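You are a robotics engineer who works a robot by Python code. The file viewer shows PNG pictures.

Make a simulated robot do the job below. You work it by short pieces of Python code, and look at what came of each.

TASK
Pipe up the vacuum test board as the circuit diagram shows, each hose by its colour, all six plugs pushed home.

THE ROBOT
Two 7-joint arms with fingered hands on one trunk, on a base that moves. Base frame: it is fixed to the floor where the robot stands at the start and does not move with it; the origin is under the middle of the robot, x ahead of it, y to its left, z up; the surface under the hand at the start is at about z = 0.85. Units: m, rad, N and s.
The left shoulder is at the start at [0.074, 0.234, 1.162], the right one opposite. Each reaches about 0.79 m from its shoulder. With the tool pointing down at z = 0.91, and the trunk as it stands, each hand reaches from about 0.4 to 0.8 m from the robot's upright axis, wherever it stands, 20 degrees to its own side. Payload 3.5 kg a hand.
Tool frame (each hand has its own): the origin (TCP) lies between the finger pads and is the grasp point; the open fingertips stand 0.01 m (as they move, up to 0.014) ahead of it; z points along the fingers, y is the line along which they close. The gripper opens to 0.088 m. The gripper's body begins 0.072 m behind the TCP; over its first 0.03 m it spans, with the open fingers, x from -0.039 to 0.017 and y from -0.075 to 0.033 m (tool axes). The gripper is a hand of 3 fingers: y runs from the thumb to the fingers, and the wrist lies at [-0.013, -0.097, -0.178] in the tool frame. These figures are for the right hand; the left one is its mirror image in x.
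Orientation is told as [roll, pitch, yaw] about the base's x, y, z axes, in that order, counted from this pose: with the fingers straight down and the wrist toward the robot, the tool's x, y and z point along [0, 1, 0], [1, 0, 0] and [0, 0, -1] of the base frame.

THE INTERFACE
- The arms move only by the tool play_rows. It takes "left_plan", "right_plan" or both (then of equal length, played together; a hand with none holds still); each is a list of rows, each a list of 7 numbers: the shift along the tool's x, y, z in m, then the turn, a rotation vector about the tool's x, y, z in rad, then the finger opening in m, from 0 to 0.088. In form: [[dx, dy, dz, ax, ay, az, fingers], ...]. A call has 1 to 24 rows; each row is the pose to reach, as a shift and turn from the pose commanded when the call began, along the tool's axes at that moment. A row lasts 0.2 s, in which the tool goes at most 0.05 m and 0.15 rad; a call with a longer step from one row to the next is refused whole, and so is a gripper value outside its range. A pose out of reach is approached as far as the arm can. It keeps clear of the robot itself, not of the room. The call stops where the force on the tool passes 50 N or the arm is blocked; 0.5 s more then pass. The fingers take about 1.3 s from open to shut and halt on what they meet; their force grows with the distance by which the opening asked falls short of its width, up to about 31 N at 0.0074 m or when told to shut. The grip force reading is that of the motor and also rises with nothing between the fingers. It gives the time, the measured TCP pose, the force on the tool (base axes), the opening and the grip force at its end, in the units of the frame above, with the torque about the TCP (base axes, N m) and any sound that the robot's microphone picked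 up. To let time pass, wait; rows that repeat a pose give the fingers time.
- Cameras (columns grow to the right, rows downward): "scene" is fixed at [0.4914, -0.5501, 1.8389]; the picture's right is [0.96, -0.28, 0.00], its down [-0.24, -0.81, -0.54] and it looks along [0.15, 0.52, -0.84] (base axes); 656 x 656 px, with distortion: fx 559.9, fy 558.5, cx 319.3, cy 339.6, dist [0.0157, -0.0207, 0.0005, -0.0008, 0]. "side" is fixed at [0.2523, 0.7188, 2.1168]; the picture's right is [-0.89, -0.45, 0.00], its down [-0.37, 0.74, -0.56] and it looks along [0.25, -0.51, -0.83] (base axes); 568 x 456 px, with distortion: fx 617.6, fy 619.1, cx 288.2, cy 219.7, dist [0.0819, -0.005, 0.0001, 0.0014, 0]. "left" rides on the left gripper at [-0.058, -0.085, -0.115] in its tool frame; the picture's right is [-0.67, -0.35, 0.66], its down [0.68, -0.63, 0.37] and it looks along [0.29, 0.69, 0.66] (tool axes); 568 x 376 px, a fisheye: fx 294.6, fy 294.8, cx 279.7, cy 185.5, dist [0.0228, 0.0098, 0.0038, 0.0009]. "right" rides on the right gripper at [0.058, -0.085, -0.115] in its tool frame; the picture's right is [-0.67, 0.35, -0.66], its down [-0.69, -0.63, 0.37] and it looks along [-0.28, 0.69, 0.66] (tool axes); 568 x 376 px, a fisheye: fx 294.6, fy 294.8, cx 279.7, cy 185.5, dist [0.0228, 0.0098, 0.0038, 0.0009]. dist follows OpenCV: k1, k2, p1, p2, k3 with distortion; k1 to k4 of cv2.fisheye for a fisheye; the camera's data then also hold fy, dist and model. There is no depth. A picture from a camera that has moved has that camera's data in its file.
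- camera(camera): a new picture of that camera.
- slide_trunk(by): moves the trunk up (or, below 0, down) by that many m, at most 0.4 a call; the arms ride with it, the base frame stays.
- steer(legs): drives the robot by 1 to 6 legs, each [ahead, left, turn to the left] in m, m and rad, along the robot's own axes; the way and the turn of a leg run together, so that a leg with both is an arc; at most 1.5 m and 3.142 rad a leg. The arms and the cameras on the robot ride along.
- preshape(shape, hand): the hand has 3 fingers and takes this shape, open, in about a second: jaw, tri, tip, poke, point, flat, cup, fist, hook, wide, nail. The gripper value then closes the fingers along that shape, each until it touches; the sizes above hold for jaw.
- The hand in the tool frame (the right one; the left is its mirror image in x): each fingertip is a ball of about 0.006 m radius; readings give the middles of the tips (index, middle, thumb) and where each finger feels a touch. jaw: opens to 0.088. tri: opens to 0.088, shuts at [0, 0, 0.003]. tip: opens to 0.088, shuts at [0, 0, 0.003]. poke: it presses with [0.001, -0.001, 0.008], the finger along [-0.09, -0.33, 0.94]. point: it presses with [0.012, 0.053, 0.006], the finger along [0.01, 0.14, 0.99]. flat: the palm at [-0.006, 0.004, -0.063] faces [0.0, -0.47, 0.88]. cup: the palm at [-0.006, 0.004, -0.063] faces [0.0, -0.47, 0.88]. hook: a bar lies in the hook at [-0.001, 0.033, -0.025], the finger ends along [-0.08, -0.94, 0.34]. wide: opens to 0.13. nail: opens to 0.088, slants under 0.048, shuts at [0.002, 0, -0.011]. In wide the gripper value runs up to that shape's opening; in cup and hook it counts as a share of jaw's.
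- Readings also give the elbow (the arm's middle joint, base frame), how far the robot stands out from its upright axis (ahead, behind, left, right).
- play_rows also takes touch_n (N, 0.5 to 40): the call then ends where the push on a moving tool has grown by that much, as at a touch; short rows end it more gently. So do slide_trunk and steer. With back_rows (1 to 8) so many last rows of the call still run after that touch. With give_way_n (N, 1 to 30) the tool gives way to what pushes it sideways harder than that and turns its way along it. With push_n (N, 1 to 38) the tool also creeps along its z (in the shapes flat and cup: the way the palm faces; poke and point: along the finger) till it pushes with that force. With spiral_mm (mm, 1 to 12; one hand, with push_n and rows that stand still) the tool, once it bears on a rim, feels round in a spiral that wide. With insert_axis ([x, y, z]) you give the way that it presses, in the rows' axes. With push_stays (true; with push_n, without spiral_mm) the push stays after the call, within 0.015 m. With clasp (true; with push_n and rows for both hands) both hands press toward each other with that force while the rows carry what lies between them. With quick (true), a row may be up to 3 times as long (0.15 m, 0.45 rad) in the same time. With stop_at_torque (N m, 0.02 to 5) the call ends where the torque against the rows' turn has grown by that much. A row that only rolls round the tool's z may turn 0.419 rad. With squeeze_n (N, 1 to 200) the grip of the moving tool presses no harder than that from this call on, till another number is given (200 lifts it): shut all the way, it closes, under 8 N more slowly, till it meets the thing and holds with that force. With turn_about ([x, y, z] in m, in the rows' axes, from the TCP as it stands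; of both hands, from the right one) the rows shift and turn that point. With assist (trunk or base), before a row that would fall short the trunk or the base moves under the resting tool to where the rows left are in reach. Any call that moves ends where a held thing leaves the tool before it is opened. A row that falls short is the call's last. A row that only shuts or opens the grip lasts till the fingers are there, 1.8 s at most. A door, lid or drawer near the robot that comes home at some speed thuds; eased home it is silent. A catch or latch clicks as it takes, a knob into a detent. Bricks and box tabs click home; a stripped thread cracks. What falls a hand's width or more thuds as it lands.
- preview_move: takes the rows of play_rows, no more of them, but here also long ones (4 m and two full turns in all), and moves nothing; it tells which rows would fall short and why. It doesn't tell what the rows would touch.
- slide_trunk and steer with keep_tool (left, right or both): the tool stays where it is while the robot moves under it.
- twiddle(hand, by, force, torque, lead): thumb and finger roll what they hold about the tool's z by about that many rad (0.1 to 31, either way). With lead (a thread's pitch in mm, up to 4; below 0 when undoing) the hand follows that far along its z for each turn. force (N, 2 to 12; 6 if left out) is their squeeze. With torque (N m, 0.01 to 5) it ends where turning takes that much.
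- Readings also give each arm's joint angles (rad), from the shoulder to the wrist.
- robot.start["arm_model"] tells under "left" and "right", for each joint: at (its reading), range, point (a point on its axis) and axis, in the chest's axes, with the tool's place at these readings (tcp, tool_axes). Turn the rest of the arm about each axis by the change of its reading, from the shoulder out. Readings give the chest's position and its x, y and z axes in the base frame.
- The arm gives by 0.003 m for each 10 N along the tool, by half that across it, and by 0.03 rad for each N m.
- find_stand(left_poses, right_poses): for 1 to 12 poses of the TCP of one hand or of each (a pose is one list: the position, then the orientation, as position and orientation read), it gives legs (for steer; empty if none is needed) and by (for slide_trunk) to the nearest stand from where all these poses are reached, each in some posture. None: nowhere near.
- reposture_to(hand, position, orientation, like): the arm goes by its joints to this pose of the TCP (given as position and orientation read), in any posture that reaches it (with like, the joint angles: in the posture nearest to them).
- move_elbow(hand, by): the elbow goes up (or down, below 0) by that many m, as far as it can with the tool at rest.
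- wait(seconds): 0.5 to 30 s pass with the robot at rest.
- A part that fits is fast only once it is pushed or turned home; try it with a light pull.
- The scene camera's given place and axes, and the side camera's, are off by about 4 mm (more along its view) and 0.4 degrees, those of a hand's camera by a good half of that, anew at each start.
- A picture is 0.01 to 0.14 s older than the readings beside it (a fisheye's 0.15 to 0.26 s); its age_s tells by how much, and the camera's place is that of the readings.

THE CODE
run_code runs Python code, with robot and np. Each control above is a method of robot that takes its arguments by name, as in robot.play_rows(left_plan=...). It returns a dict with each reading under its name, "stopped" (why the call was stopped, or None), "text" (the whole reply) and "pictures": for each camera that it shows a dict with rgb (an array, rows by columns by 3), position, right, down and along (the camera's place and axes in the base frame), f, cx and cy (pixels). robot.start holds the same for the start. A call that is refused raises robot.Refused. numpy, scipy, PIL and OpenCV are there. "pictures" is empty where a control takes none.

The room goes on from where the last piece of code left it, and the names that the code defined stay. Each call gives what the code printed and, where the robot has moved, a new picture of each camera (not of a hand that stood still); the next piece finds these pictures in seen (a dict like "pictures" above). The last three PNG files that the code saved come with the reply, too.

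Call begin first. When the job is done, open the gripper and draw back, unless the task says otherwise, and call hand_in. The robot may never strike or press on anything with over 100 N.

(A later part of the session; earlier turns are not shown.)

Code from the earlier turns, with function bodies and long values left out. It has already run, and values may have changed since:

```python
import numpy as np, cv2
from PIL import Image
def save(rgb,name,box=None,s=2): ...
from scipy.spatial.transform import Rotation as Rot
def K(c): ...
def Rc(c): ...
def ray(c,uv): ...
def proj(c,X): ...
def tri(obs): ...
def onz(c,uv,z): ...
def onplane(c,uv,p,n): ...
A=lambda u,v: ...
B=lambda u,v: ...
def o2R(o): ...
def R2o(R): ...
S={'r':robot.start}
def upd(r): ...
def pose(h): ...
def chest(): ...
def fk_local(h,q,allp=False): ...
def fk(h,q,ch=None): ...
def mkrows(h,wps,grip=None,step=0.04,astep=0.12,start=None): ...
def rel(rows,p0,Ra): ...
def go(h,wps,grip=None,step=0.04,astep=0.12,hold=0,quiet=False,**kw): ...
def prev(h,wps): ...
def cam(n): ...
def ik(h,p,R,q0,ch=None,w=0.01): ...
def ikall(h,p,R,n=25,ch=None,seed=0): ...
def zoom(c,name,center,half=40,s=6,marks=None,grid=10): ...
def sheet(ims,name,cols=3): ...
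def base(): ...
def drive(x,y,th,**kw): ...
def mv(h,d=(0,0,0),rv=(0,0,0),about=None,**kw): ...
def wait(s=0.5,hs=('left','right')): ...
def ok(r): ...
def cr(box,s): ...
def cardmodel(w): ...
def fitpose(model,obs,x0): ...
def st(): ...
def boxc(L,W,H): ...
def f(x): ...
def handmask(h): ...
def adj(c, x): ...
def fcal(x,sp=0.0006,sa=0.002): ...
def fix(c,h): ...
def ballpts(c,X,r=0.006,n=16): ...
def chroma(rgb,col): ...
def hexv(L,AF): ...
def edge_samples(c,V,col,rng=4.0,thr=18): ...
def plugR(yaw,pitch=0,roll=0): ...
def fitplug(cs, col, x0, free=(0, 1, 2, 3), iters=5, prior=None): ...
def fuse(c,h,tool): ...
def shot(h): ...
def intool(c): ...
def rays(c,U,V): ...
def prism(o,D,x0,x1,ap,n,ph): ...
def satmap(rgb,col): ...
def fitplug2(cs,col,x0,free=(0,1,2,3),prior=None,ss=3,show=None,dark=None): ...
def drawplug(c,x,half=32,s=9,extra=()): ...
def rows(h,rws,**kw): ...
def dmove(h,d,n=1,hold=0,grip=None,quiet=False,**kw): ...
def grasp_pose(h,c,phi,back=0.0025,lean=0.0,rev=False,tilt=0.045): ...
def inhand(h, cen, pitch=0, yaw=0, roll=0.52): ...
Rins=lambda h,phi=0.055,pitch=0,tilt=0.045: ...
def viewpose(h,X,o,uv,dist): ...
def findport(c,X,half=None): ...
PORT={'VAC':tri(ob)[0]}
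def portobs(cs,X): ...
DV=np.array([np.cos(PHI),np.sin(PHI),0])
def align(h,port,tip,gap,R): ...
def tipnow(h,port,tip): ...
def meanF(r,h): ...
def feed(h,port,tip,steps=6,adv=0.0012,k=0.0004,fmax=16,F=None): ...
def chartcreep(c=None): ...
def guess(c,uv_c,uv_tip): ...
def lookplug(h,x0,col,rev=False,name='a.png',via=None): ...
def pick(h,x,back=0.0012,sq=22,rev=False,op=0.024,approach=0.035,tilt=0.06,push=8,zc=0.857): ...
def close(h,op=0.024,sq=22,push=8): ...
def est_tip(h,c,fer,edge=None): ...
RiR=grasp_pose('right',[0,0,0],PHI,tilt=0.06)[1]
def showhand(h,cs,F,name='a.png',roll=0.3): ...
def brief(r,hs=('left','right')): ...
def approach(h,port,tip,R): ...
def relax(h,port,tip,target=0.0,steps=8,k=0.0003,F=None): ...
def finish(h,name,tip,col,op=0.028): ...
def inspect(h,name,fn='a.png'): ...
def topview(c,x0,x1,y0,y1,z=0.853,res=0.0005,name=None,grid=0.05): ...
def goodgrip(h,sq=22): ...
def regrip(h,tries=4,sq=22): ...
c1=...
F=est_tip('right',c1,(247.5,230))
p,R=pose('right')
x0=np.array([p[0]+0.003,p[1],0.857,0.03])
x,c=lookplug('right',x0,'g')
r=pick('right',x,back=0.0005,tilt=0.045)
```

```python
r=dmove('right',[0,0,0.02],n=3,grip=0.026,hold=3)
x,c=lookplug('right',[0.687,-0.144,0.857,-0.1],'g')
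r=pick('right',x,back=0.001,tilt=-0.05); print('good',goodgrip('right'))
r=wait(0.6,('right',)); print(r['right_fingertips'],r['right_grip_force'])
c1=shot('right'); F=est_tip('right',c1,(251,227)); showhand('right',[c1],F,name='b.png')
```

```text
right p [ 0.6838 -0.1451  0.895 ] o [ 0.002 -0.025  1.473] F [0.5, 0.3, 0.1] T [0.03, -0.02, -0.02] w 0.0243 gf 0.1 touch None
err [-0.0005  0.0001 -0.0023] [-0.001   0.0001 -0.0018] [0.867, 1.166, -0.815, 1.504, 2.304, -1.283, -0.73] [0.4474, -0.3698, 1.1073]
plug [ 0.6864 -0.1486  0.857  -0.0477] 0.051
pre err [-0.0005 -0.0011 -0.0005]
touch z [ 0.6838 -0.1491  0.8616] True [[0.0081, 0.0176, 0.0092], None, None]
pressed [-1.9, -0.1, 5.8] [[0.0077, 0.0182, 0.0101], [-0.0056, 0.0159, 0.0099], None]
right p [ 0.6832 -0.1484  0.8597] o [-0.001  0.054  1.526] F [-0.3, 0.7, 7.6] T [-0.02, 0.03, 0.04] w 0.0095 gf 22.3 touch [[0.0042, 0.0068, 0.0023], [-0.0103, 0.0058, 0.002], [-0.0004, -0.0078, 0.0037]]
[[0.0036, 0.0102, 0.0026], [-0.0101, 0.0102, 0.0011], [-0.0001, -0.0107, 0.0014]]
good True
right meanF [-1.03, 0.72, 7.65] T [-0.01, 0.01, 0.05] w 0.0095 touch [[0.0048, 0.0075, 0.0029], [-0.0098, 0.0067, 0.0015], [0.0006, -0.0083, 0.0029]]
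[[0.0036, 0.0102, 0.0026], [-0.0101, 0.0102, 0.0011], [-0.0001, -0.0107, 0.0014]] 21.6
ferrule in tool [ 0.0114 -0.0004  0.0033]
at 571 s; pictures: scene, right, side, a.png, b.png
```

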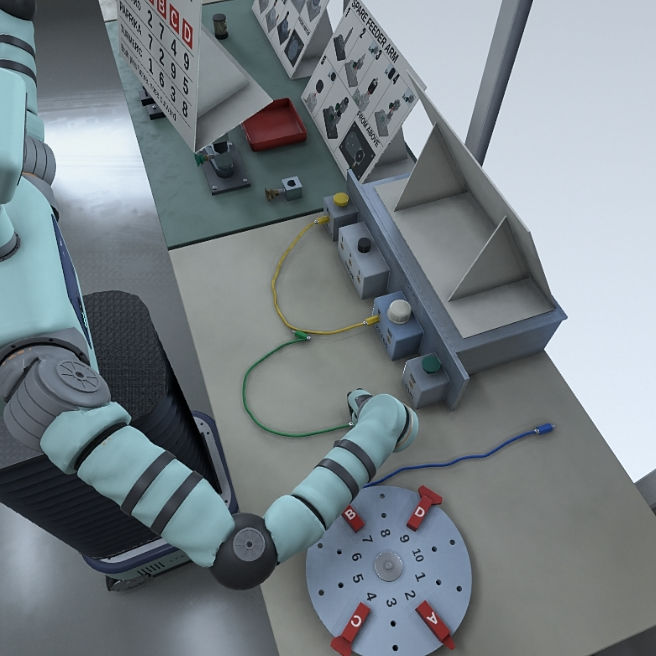

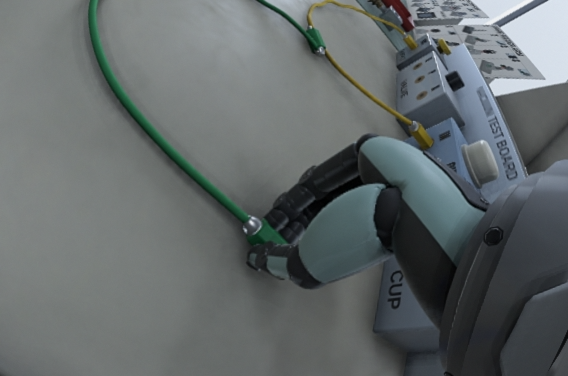

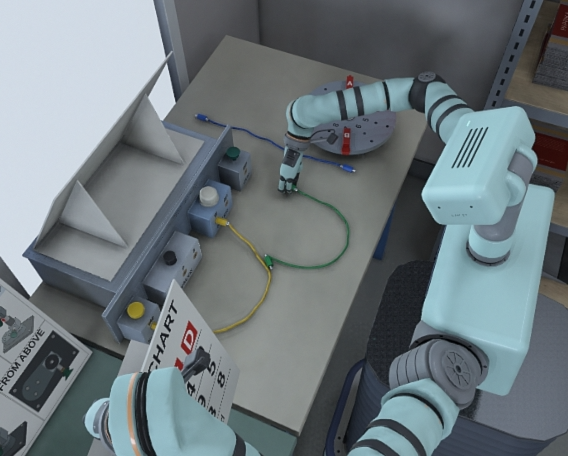

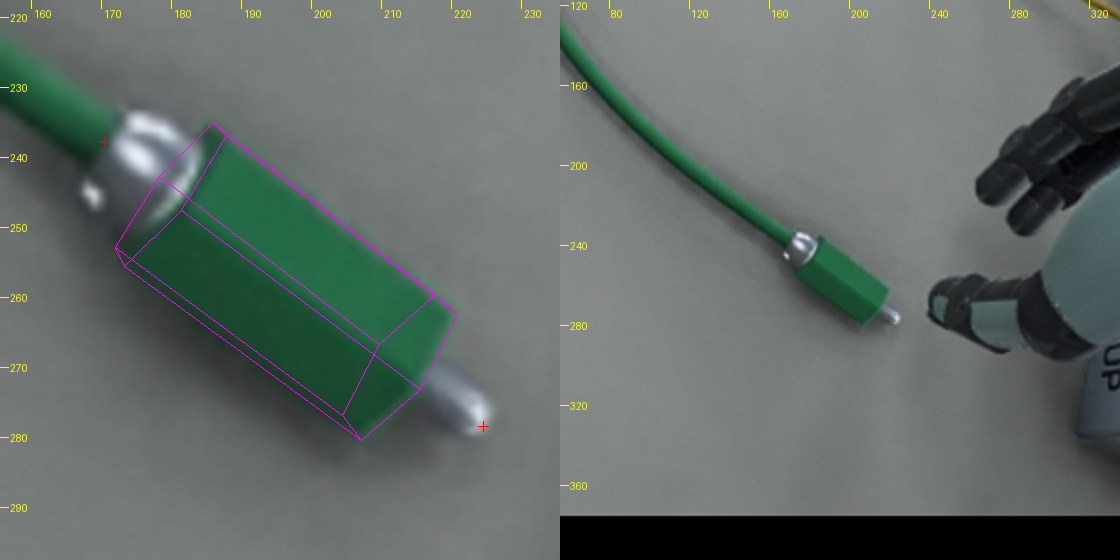

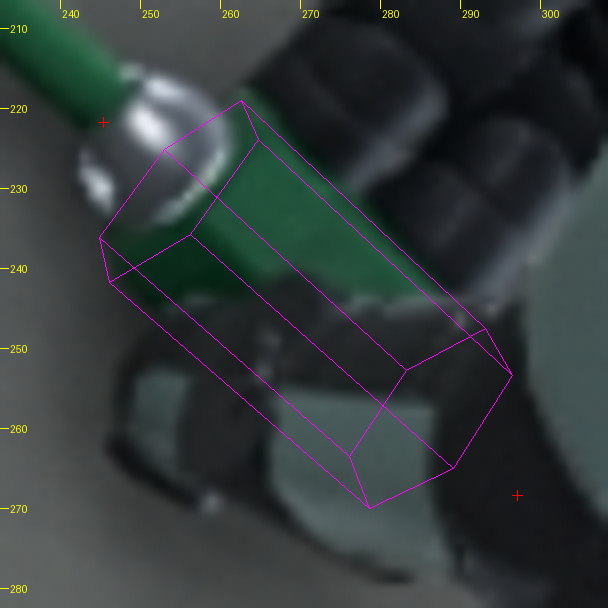

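```python
r=ok(dmove('right',[0,0,0.02],n=4)); print(r['right_fingertips'])
tip=np.array([-0.0265,-0.0005,0.0025])
pre=PORT['CUP']-0.02*DV-RiR@tip
r=ok(go('right',[(pre-0.025*DV,RiR),(pre,RiR)],step=0.015,astep=0.06,hold=1)); print(r['right_fingertips'])
c1=shot('right'); F=est_tip('right',c1,(251.5,225.5)); showhand('right',[c1],F,name='b.png',roll=0.6); st()
zoom(c1,'a.png',(290,240),90,4,marks=[proj(c1,PORT['CUP'])])
```

```text
right p [ 0.6836 -0.1482  0.8769] o [0.    0.055 1.524] F [0.5, -0.2, -0.5] T [-0.02, -0.02, 0.01] w 0.009 gf 22.3 touch [[0.0034, 0.0072, 0.0017], [-0.0089, 0.0065, 0.0025], [-0.0002, -0.0077, 0.0029]]
[[0.0036, 0.0102, 0.0026], [-0.0097, 0.0098, 0.0032], [-0.0001, -0.0107, 0.0014]]
right p [ 0.7526 -0.1219  0.8985] o [ 0.003 -0.059  1.626] F [-0.1, 0.0, -0.6] T [0.02, 0.02, 0.04] w 0.009 gf 22.7 touch [[0.0035, 0.0069, 0.0014], [-0.0095, 0.0058, 0.0019], [0.0, -0.0078, 0.0031]]
[[0.0036, 0.0102, 0.0026], [-0.0097, 0.0098, 0.0032], [-0.0001, -0.0107, 0.0014]]
ferrule in tool [ 0.0122 -0.0005  0.0018]
base [0.1741 0.0887 0.104 ] chest [0.1815, 0.0859, 1.1776] out [0.62, 0.248, 0.568, 0.499] rightmost y -0.41
  left [0.5195 0.6129 1.3487] [-0.003  0.166  0.163] elb [0.2526, 0.5925, 1.3322] q [2.244, 1.716, -1.326, 1.276, 2.653, -2.431, 1.079]
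  right [ 0.7526 -0.1219  0.8985] [ 0.003 -0.059  1.626] elb [0.4939, -0.3135, 1.0976] q [1.028, 0.951, -0.831, 1.117, 2.421, -1.559, -0.885]
at 574 s; pictures: scene, right, side, b.png, a.png
```

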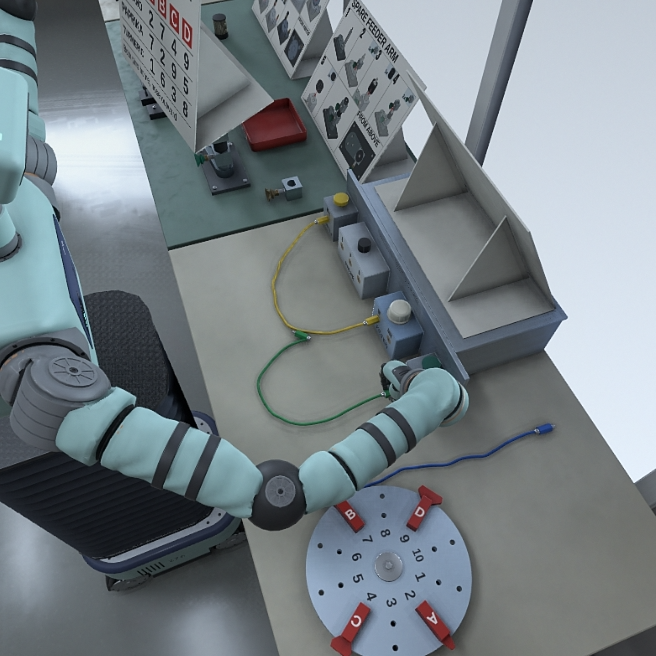

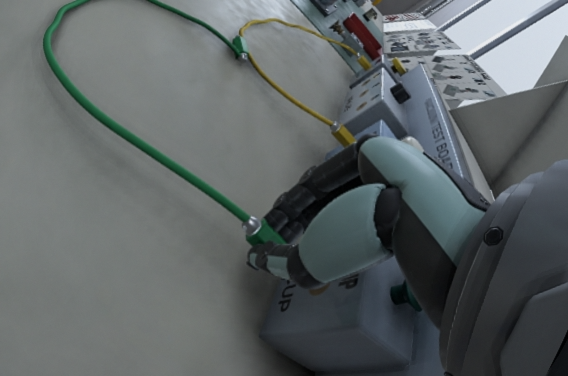

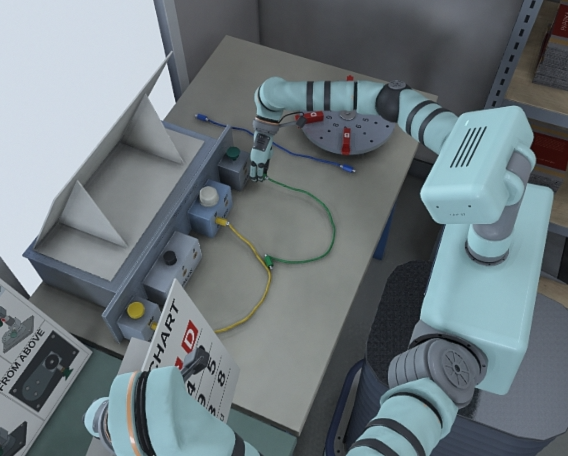

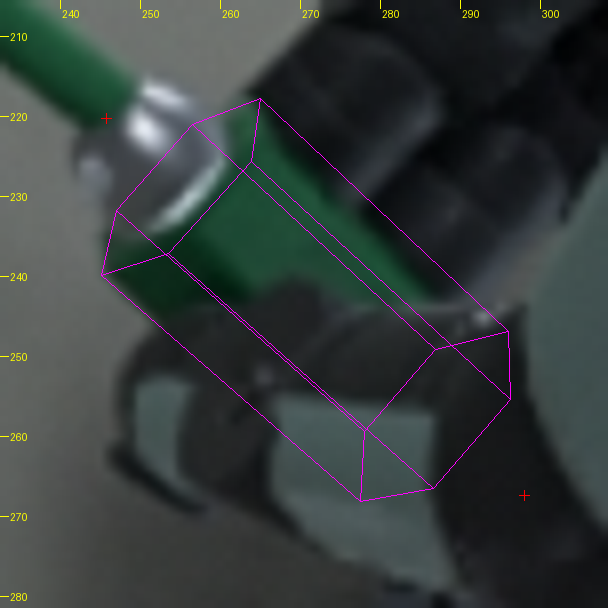

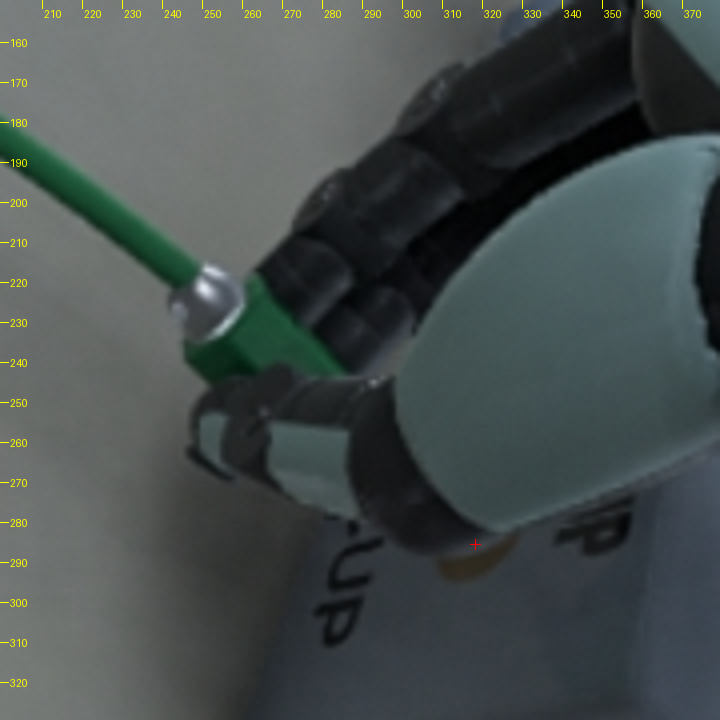

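```python
ct=intool(c1); ims=[]
for pit in (0,0.08,0.16):
  for roll in (0.55,0.8):
    xx=inhand('right',np.zeros(3),pitch=pit,roll=roll); ax=plugR(*xx[3:6])[:,0]
    xx[:3]=F+0.0155*ax; print(pit,roll,ax,'tip',F+0.038*ax)
    ims.append(drawplug(ct,xx,30,8))
sheet(ims,'a.png',2)
im=zoom(c1,None,(268,235),28,16); a=np.array(im).astype(float); Image.fromarray(np.clip(a*2.2,0,255).astype(np.uint8)).save('b.png')
```

```text
0 0.55 [-1. -0.  0.] tip [-0.0258 -0.0005  0.0018]
0 0.8 [-1. -0.  0.] tip [-0.0258 -0.0005  0.0018]
0.08 0.55 [-0.9968 -0.      0.0799] tip [-0.0257 -0.0005  0.0049]
0.08 0.8 [-0.9968 -0.      0.0799] tip [-0.0257 -0.0005  0.0049]
0.16 0.55 [-0.9872 -0.      0.1593] tip [-0.0253 -0.0005  0.0079]
0.16 0.8 [-0.9872 -0.      0.1593] tip [-0.0253 -0.0005  0.0079]
at 574 s; pictures: a.png, b.png
```

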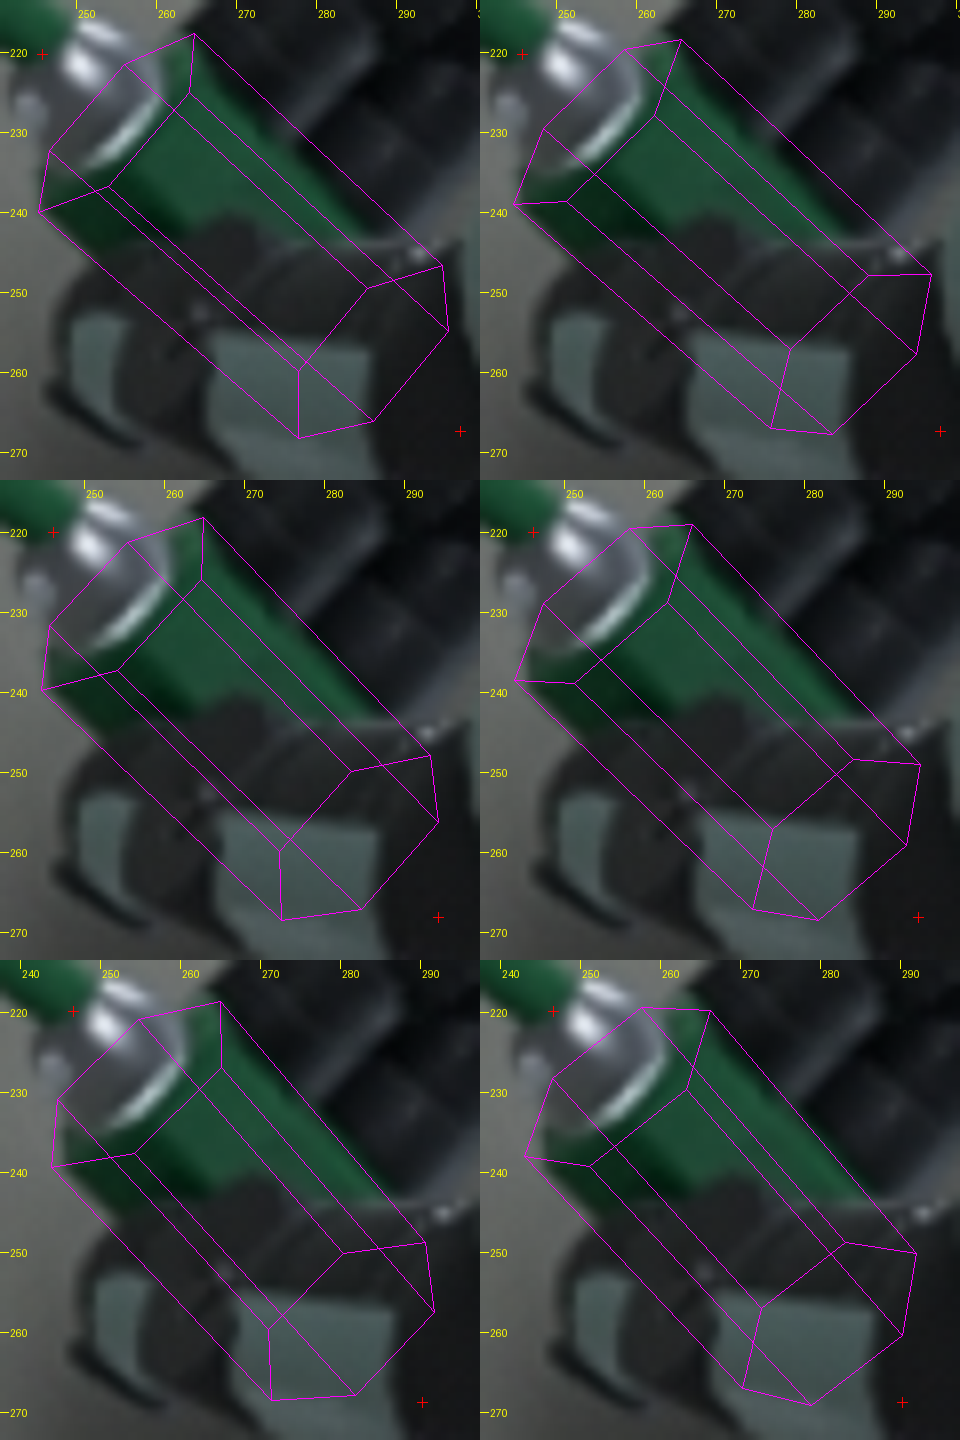

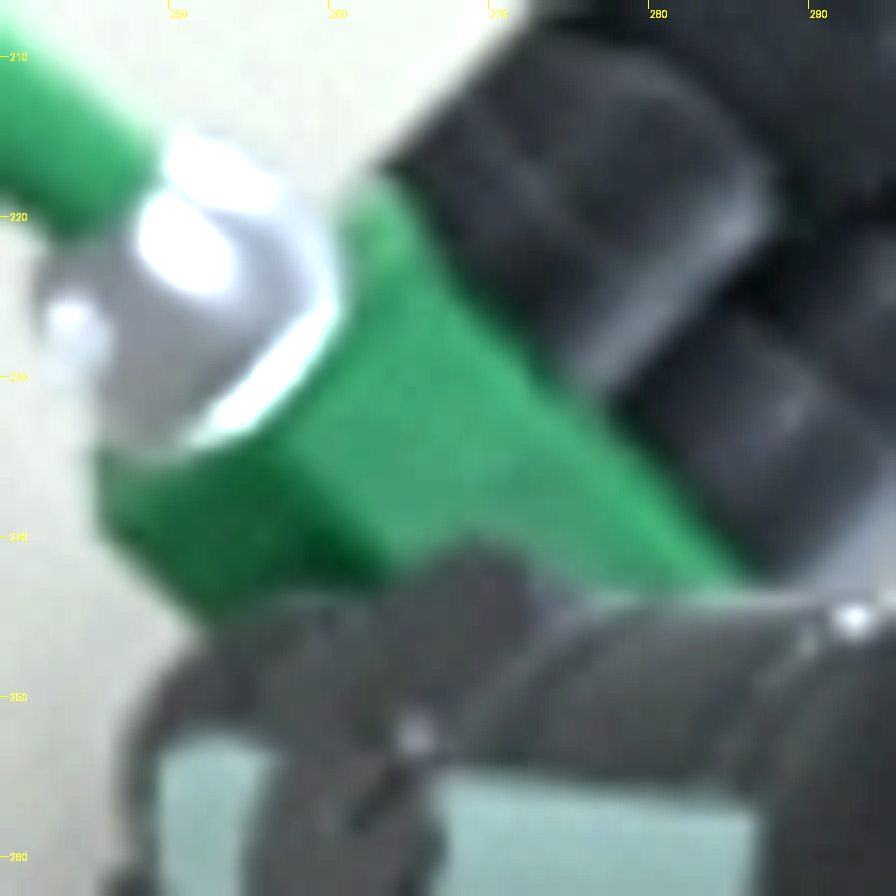

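```python
def levelR(pit,yaw=0.0): return RiR@Rot.from_rotvec([0,-pit,0]).as_matrix()@Rot.from_rotvec([0,0,yaw]).as_matrix()
pit=0.07; tip=F+0.038*np.array([-np.cos(pit),-0.015,np.sin(pit)]); Ri=levelR(pit); print(tip,Ri@np.array([-np.cos(pit),0,np.sin(pit)]))
c=approach('right',PORT['CUP'],tip,Ri)
r=feed('right',PORT['CUP'],tip,steps=10,fmax=15)
c2=shot('right'); zoom(c2,'a.png',(290,240),70,6,marks=[proj(c2,PORT['CUP'])])
```

```text
[-0.0257 -0.0011  0.0045] [0.9983 0.058  0.    ]
align err [ 0.0121  0.0019 -0.0005] [-0.0004 -0.0735 -0.0026]
lateral err [ 0.     -0.0004 -0.0012]
tip rel port (depth,left,up) [-0.0049  0.     -0.0003]
right p [ 0.7751 -0.118   0.8981] o [-0.069 -0.062  1.63 ] F [-0.3, 0.1, 0.0] T [-0.01, -0.01, -0.01] w 0.0085 gf 22.2 touch [[0.0035, 0.007, 0.0022], [-0.0091, 0.0069, 0.0028], [-0.0007, -0.0073, 0.0021]]
STOPPED: stopped in row 10 (right hand): the force on the tool changed by as much as was asked; the commanded pose now 
tip rel port (depth,left,up) [0.0026 0.0008 0.0003]
0 tip [3.4 1.9 0.8] F [-2.5  0.2 -0.6] w 0.0085 tips x [0.0063, -0.0095, 0.0007] {} 
1 tip [ 3.2  0.4 -0.1] F [-4.1  0.4 -0.2] w 0.0088 tips x [0.0063, -0.0095, 0.0013] {} 
2 tip [3.8 0.5 0.1] F [-4.7  1.2 -0.4] w 0.0088 tips x [0.0059, -0.0095, 0.0013] {} 
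3 tip [6.8 2.1 0.1] F [-5.4  1.1 -0.1] w 0.0095 tips x [0.0059, -0.0088, 0.002] {} 
4 tip [ 7.5  1.7 -0.3] F [-8.2  0.4 -0.1] w 0.0096 tips x [0.0059, -0.0088, 0.002] {} 
5 tip [ 7.7  2.  -0.5] F [-9.1  1.4 -0.1] w 0.0085 tips x [0.0039, -0.0099, 0.002] {} 
6 tip [ 6.9  2.1 -0.2] F [-11.7   1.1  -0.3] w 0.0094 tips x [0.0039, -0.0088, 0.002] {} 
7 tip [ 7.8  3.1 -1.3] F [-13.8   0.2   0. ] w 0.0088 tips x [0.0059, -0.0088, 0.002] {} 
8 tip [ 9.2  2.  -1. ] F [-12.3  -1.1   0.2] w 0.008 tips x [0.0069, -0.0088, 0.0017] {} 
9 tip [11.8  1.2 -0.7] F [-12.2  -0.3  -0.7] w 0.008 tips x [0.0069, -0.0088, 0.0017] {'heard': 'snap'}
at 589 s; pictures: scene, right, side, a.png
```

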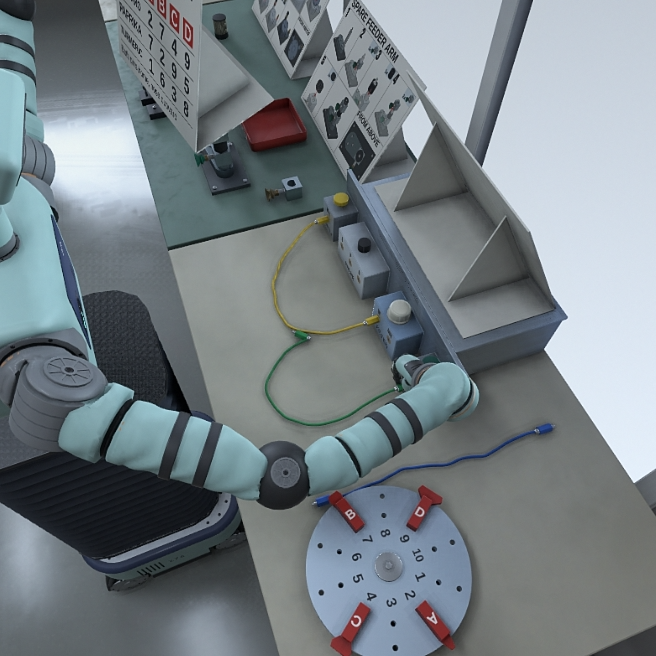

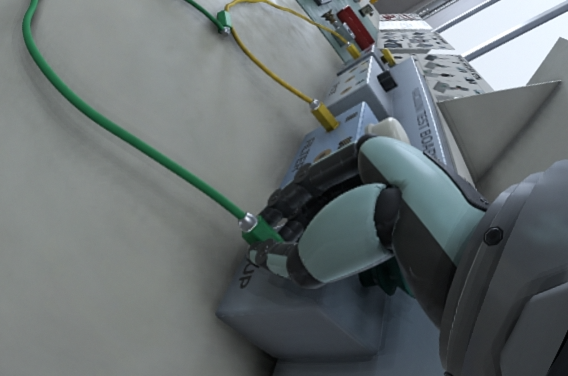

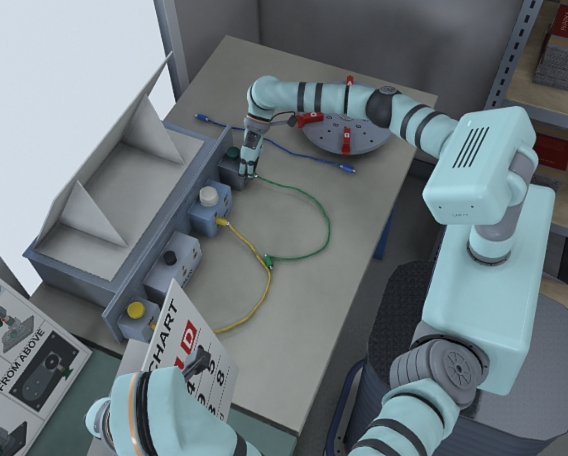

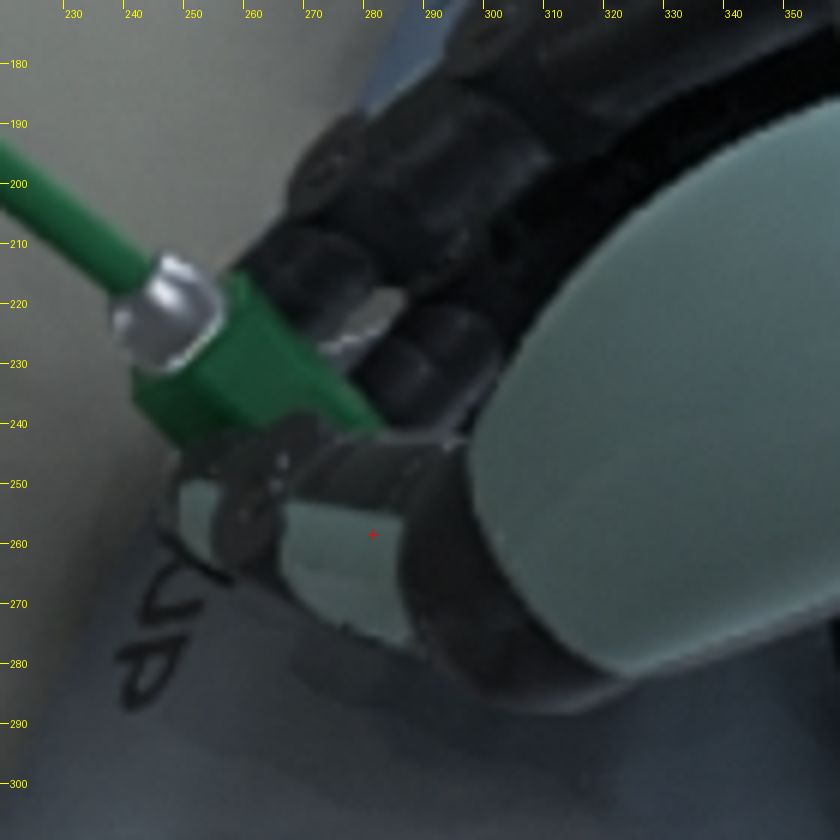

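```python
finish('right','CUP',tip,'g')
cs=inspect('right','CUP'); st()
```

```text
0 tip [12.3  1.  -0.7] F [-13.5   0.   -0.9] w 0.008 tips x [0.0069, -0.0088, 0.0017] {} 
1 tip [12.4  1.5 -0.9] F [-18.1  -0.3   1. ] w 0.0087 tips x [0.0012, -0.0088, 0.002] {} 
 r 0 tip [12.2  1.7 -0.7] F [-13.2  -0.5  -0.2] 
 r 1 tip [11.7  1.8 -0.8] F [-8.5 -0.5  0.6] 
 r 2 tip [10.3  2.3 -1.4] F [-3.2 -0.4  0.8] 
 r 3 tip [10.   2.1 -1.9] F [ 4.1 -0.2  1.2] 
 r 0 tip [10.   1.1 -1.7] F [ 1.4 -0.2  1.1] 
 r 1 tip [10.1  1.3 -1.4] F [ 0.3 -0.3 -0.2] 
right p [ 0.7849 -0.1154  0.8983] o [-0.07  -0.06   1.632] F [0.4, 0.5, -0.4] T [-0.02, -0.02, -0.01] w 0.0286 gf 0.1 touch None
right p [ 0.7772 -0.1163  0.9473] o [-0.07 -0.06  1.63] F [0.3, -0.3, -0.3] T [0.01, 0.0, 0.01] w 0.0285 gf 0.1 touch None
base [0.1741 0.0887 0.104 ] chest [0.1807, 0.0874, 1.1768] out [0.607, 0.248, 0.568, 0.562] rightmost y -0.473
  left [0.5208 0.6122 1.3478] [-0.002  0.166  0.163] elb [0.2535, 0.5923, 1.3319] q [2.243, 1.714, -1.326, 1.274, 2.651, -2.431, 1.077]
  right [ 0.7621 -0.2038  0.9453] [-0.008  0.001  0.703] elb [0.4329, -0.3934, 1.157] q [0.962, 1.351, -0.915, 1.564, 1.909, -0.96, 0.005]
at 603 s; pictures: scene, right, side, a.png
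```

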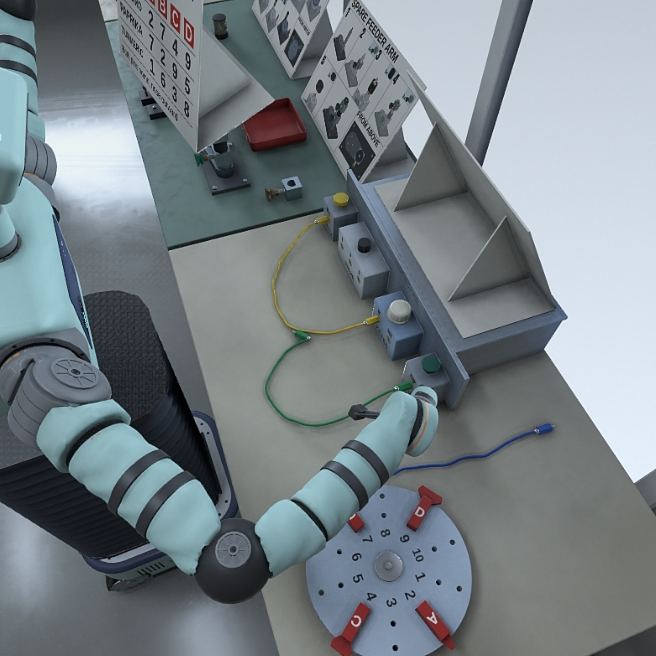

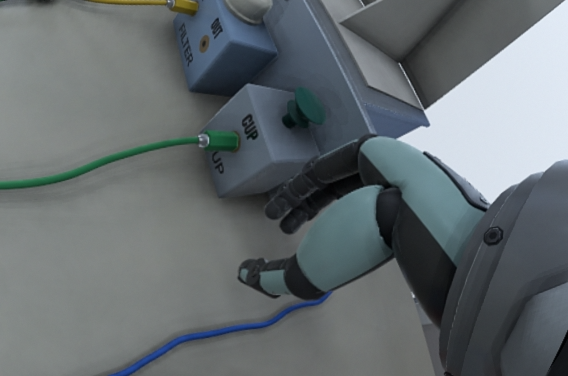

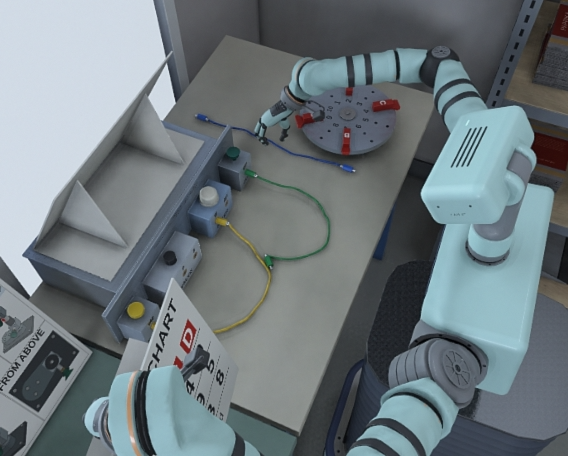

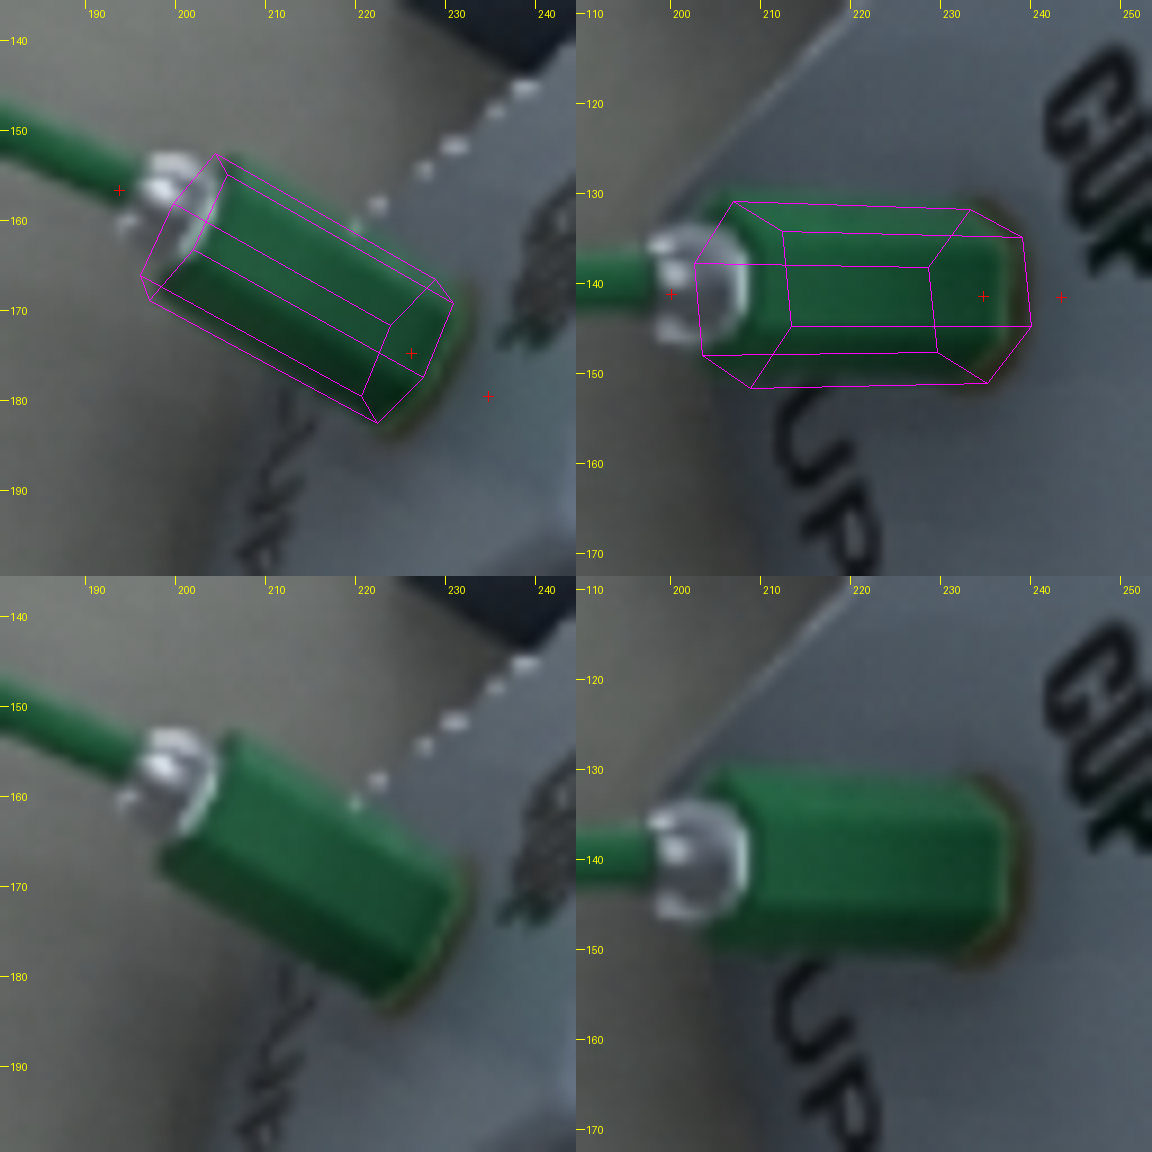

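```python
Rg=o2R([0,0.05,1.6])
r=ok(go('right',[([0.70,-0.15,0.99],o2R([0,0,1.0])),([0.64,0.03,0.97],Rg),([0.64,0.04,0.93],Rg)],step=0.03,hold=1)); st()
c=shot('right'); topview(c,0.45,0.80,-0.15,0.25,res=0.0005,name='a.png')
prev('right',[([0.60,0.055,0.862],Rg),([0.56,0.01,0.862],Rg),([0.50,0.0,0.862],Rg)])
```

```text
right p [0.6411 0.0402 0.9315] o [0.001 0.046 1.601] F [0.0, 0.5, 1.1] T [0.02, -0.02, -0.04] w 0.0285 gf 0.0 touch None
base [0.1741 0.0887 0.104 ] chest [0.1819, 0.0872, 1.1749] out [0.519, 0.248, 0.568, 0.485] rightmost y -0.396
  left [0.5204 0.6131 1.3492] [-0.003  0.166  0.163] elb [0.2535, 0.5923, 1.3319] q [2.246, 1.714, -1.326, 1.272, 2.655, -2.436, 1.08]
  right [0.6411 0.0402 0.9315] [0.001 0.046 1.601] elb [0.5095, -0.3035, 1.1149] q [1.145, 0.944, -1.03, 1.808, 1.979, -1.241, -0.178]
every row is in reach
right fingertips at the last pose, as now bent (base frame): [[0.494, 0.02, 0.857], [0.508, 0.02, 0.856], [0.5, -0.021, 0.859]]
at 606 s; pictures: scene, right, side, a.png
```

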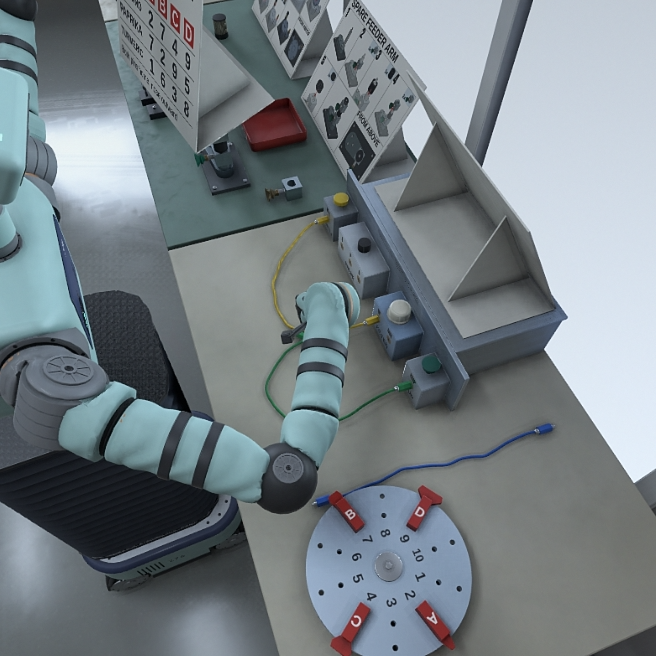

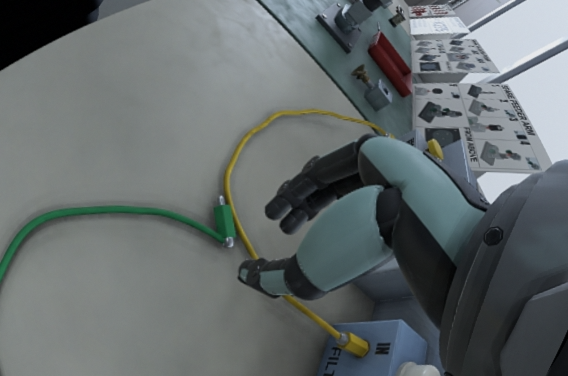

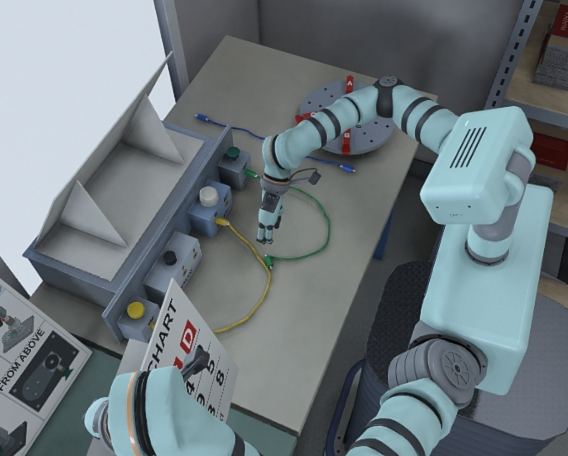

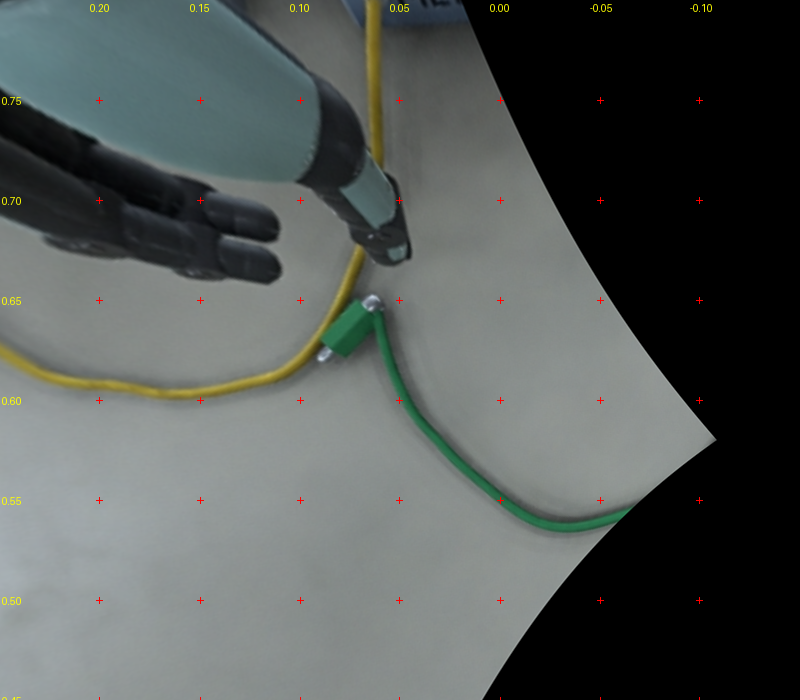

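```python
def pinch_hose(h,xy,yaw,op=0.022,sq=12,tilt=0.03):
    Rg=o2R([0,tilt,yaw]); pg=np.array([xy[0],xy[1],0.861])
    ok(go(h,[(pg+[0,0,0.035],Rg),(pg+[0,0,0.012],Rg)],step=0.02,grip=op,hold=1,quiet=True))
    r=dmove(h,[0,0,-0.018],n=18,touch_n=3,quiet=True); print('touch',pose(h)[0],r.get(h+'_touch'))
    r=rows(h,[[0,0,0,0,0,0,op]]*3,push_n=4)
    r=rows(h,[[0,0,0,0,0,0,0.0]]*6,push_n=4,squeeze_n=sq); brief(r,(h,)); print(r[h+'_fingertips'])
    return r
r=pinch_hose('right',(0.603,0.048),1.9)
c=shot('right'); zoom(c,'a.png',(265,240),70,6)
```

```text
touch [0.6031 0.0482 0.8612] [[0.0084, 0.0177, 0.0099], None, None]
right p [0.603  0.0478 0.8613] o [-0.002  0.032  1.896] F [1.3, 0.0, 3.1] T [0.02, -0.03, -0.01] w 0.0001 gf 12.2 touch [None, [-0.0061, 0.0021, 0.0104], None]
[[0.0019, 0.0012, 0.003], [-0.0095, 0.0028, 0.0045], [-0.002, -0.0087, 0.0031]]
at 614 s; pictures: scene, right, side, a.png
```

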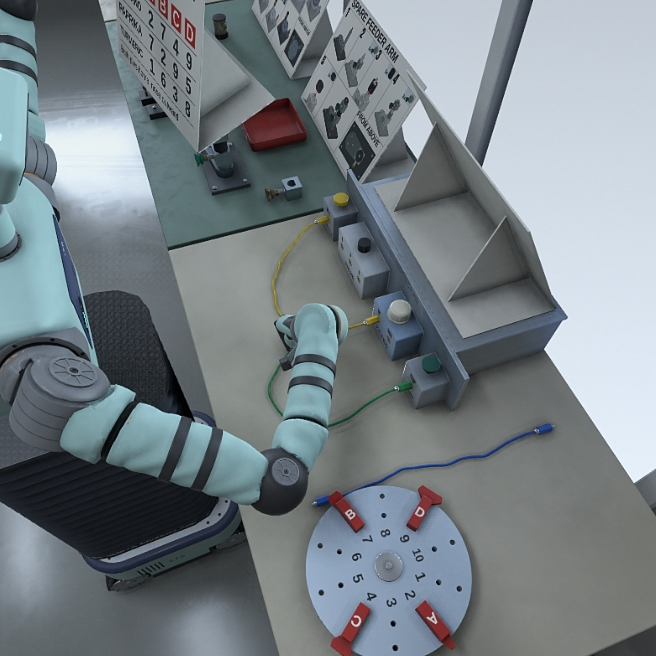

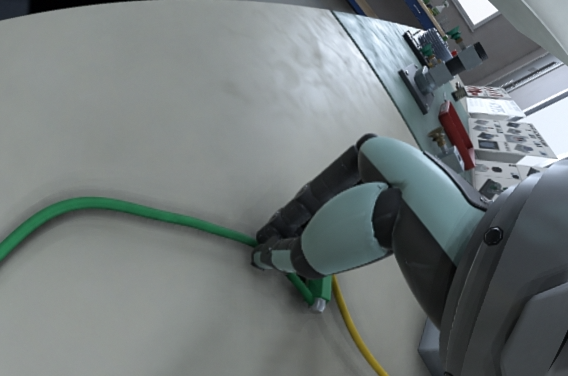

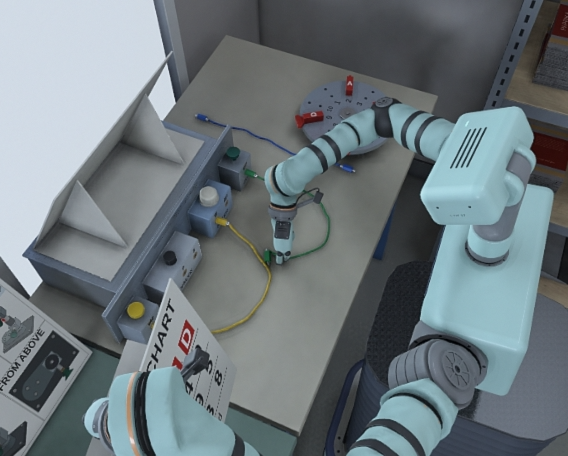

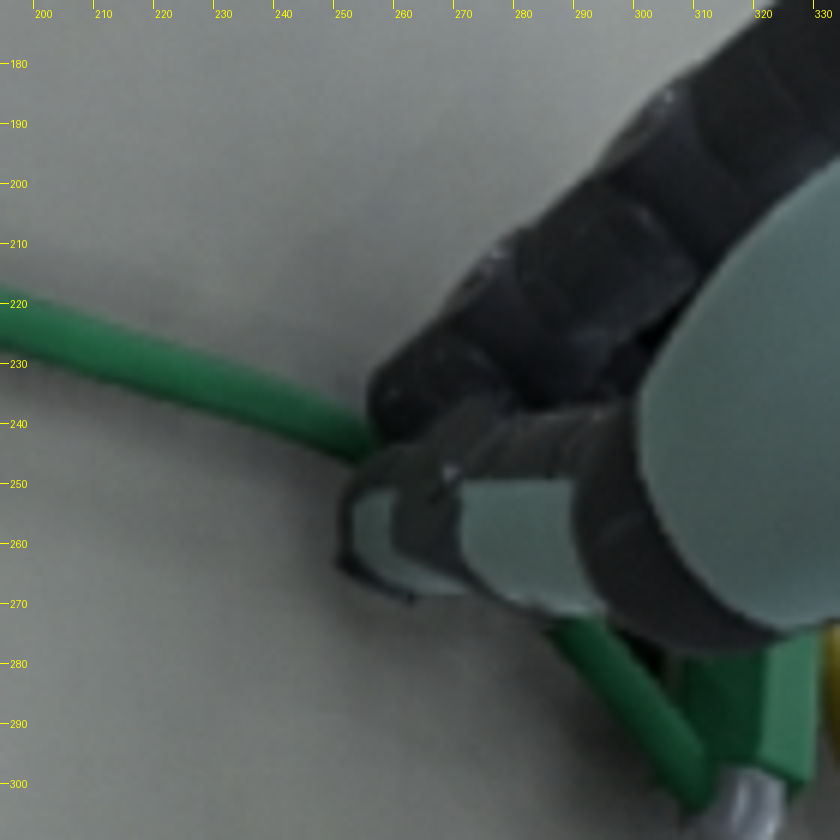

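```python
p,R=pose('right')
r=go('right',(p+np.array([0.02,-0.045,0]),R),step=0.006,push_n=2)
c=shot('right'); zoom(c,'a.png',(265,240),110,4)
```

```text
right p [0.6236 0.0029 0.8609] o [-0.002  0.032  1.896] F [-0.4, 0.1, 1.0] T [-0.03, -0.01, 0.01] w 0.0001 gf 12.2 touch None
at 617 s; pictures: scene, right, side, a.png
```

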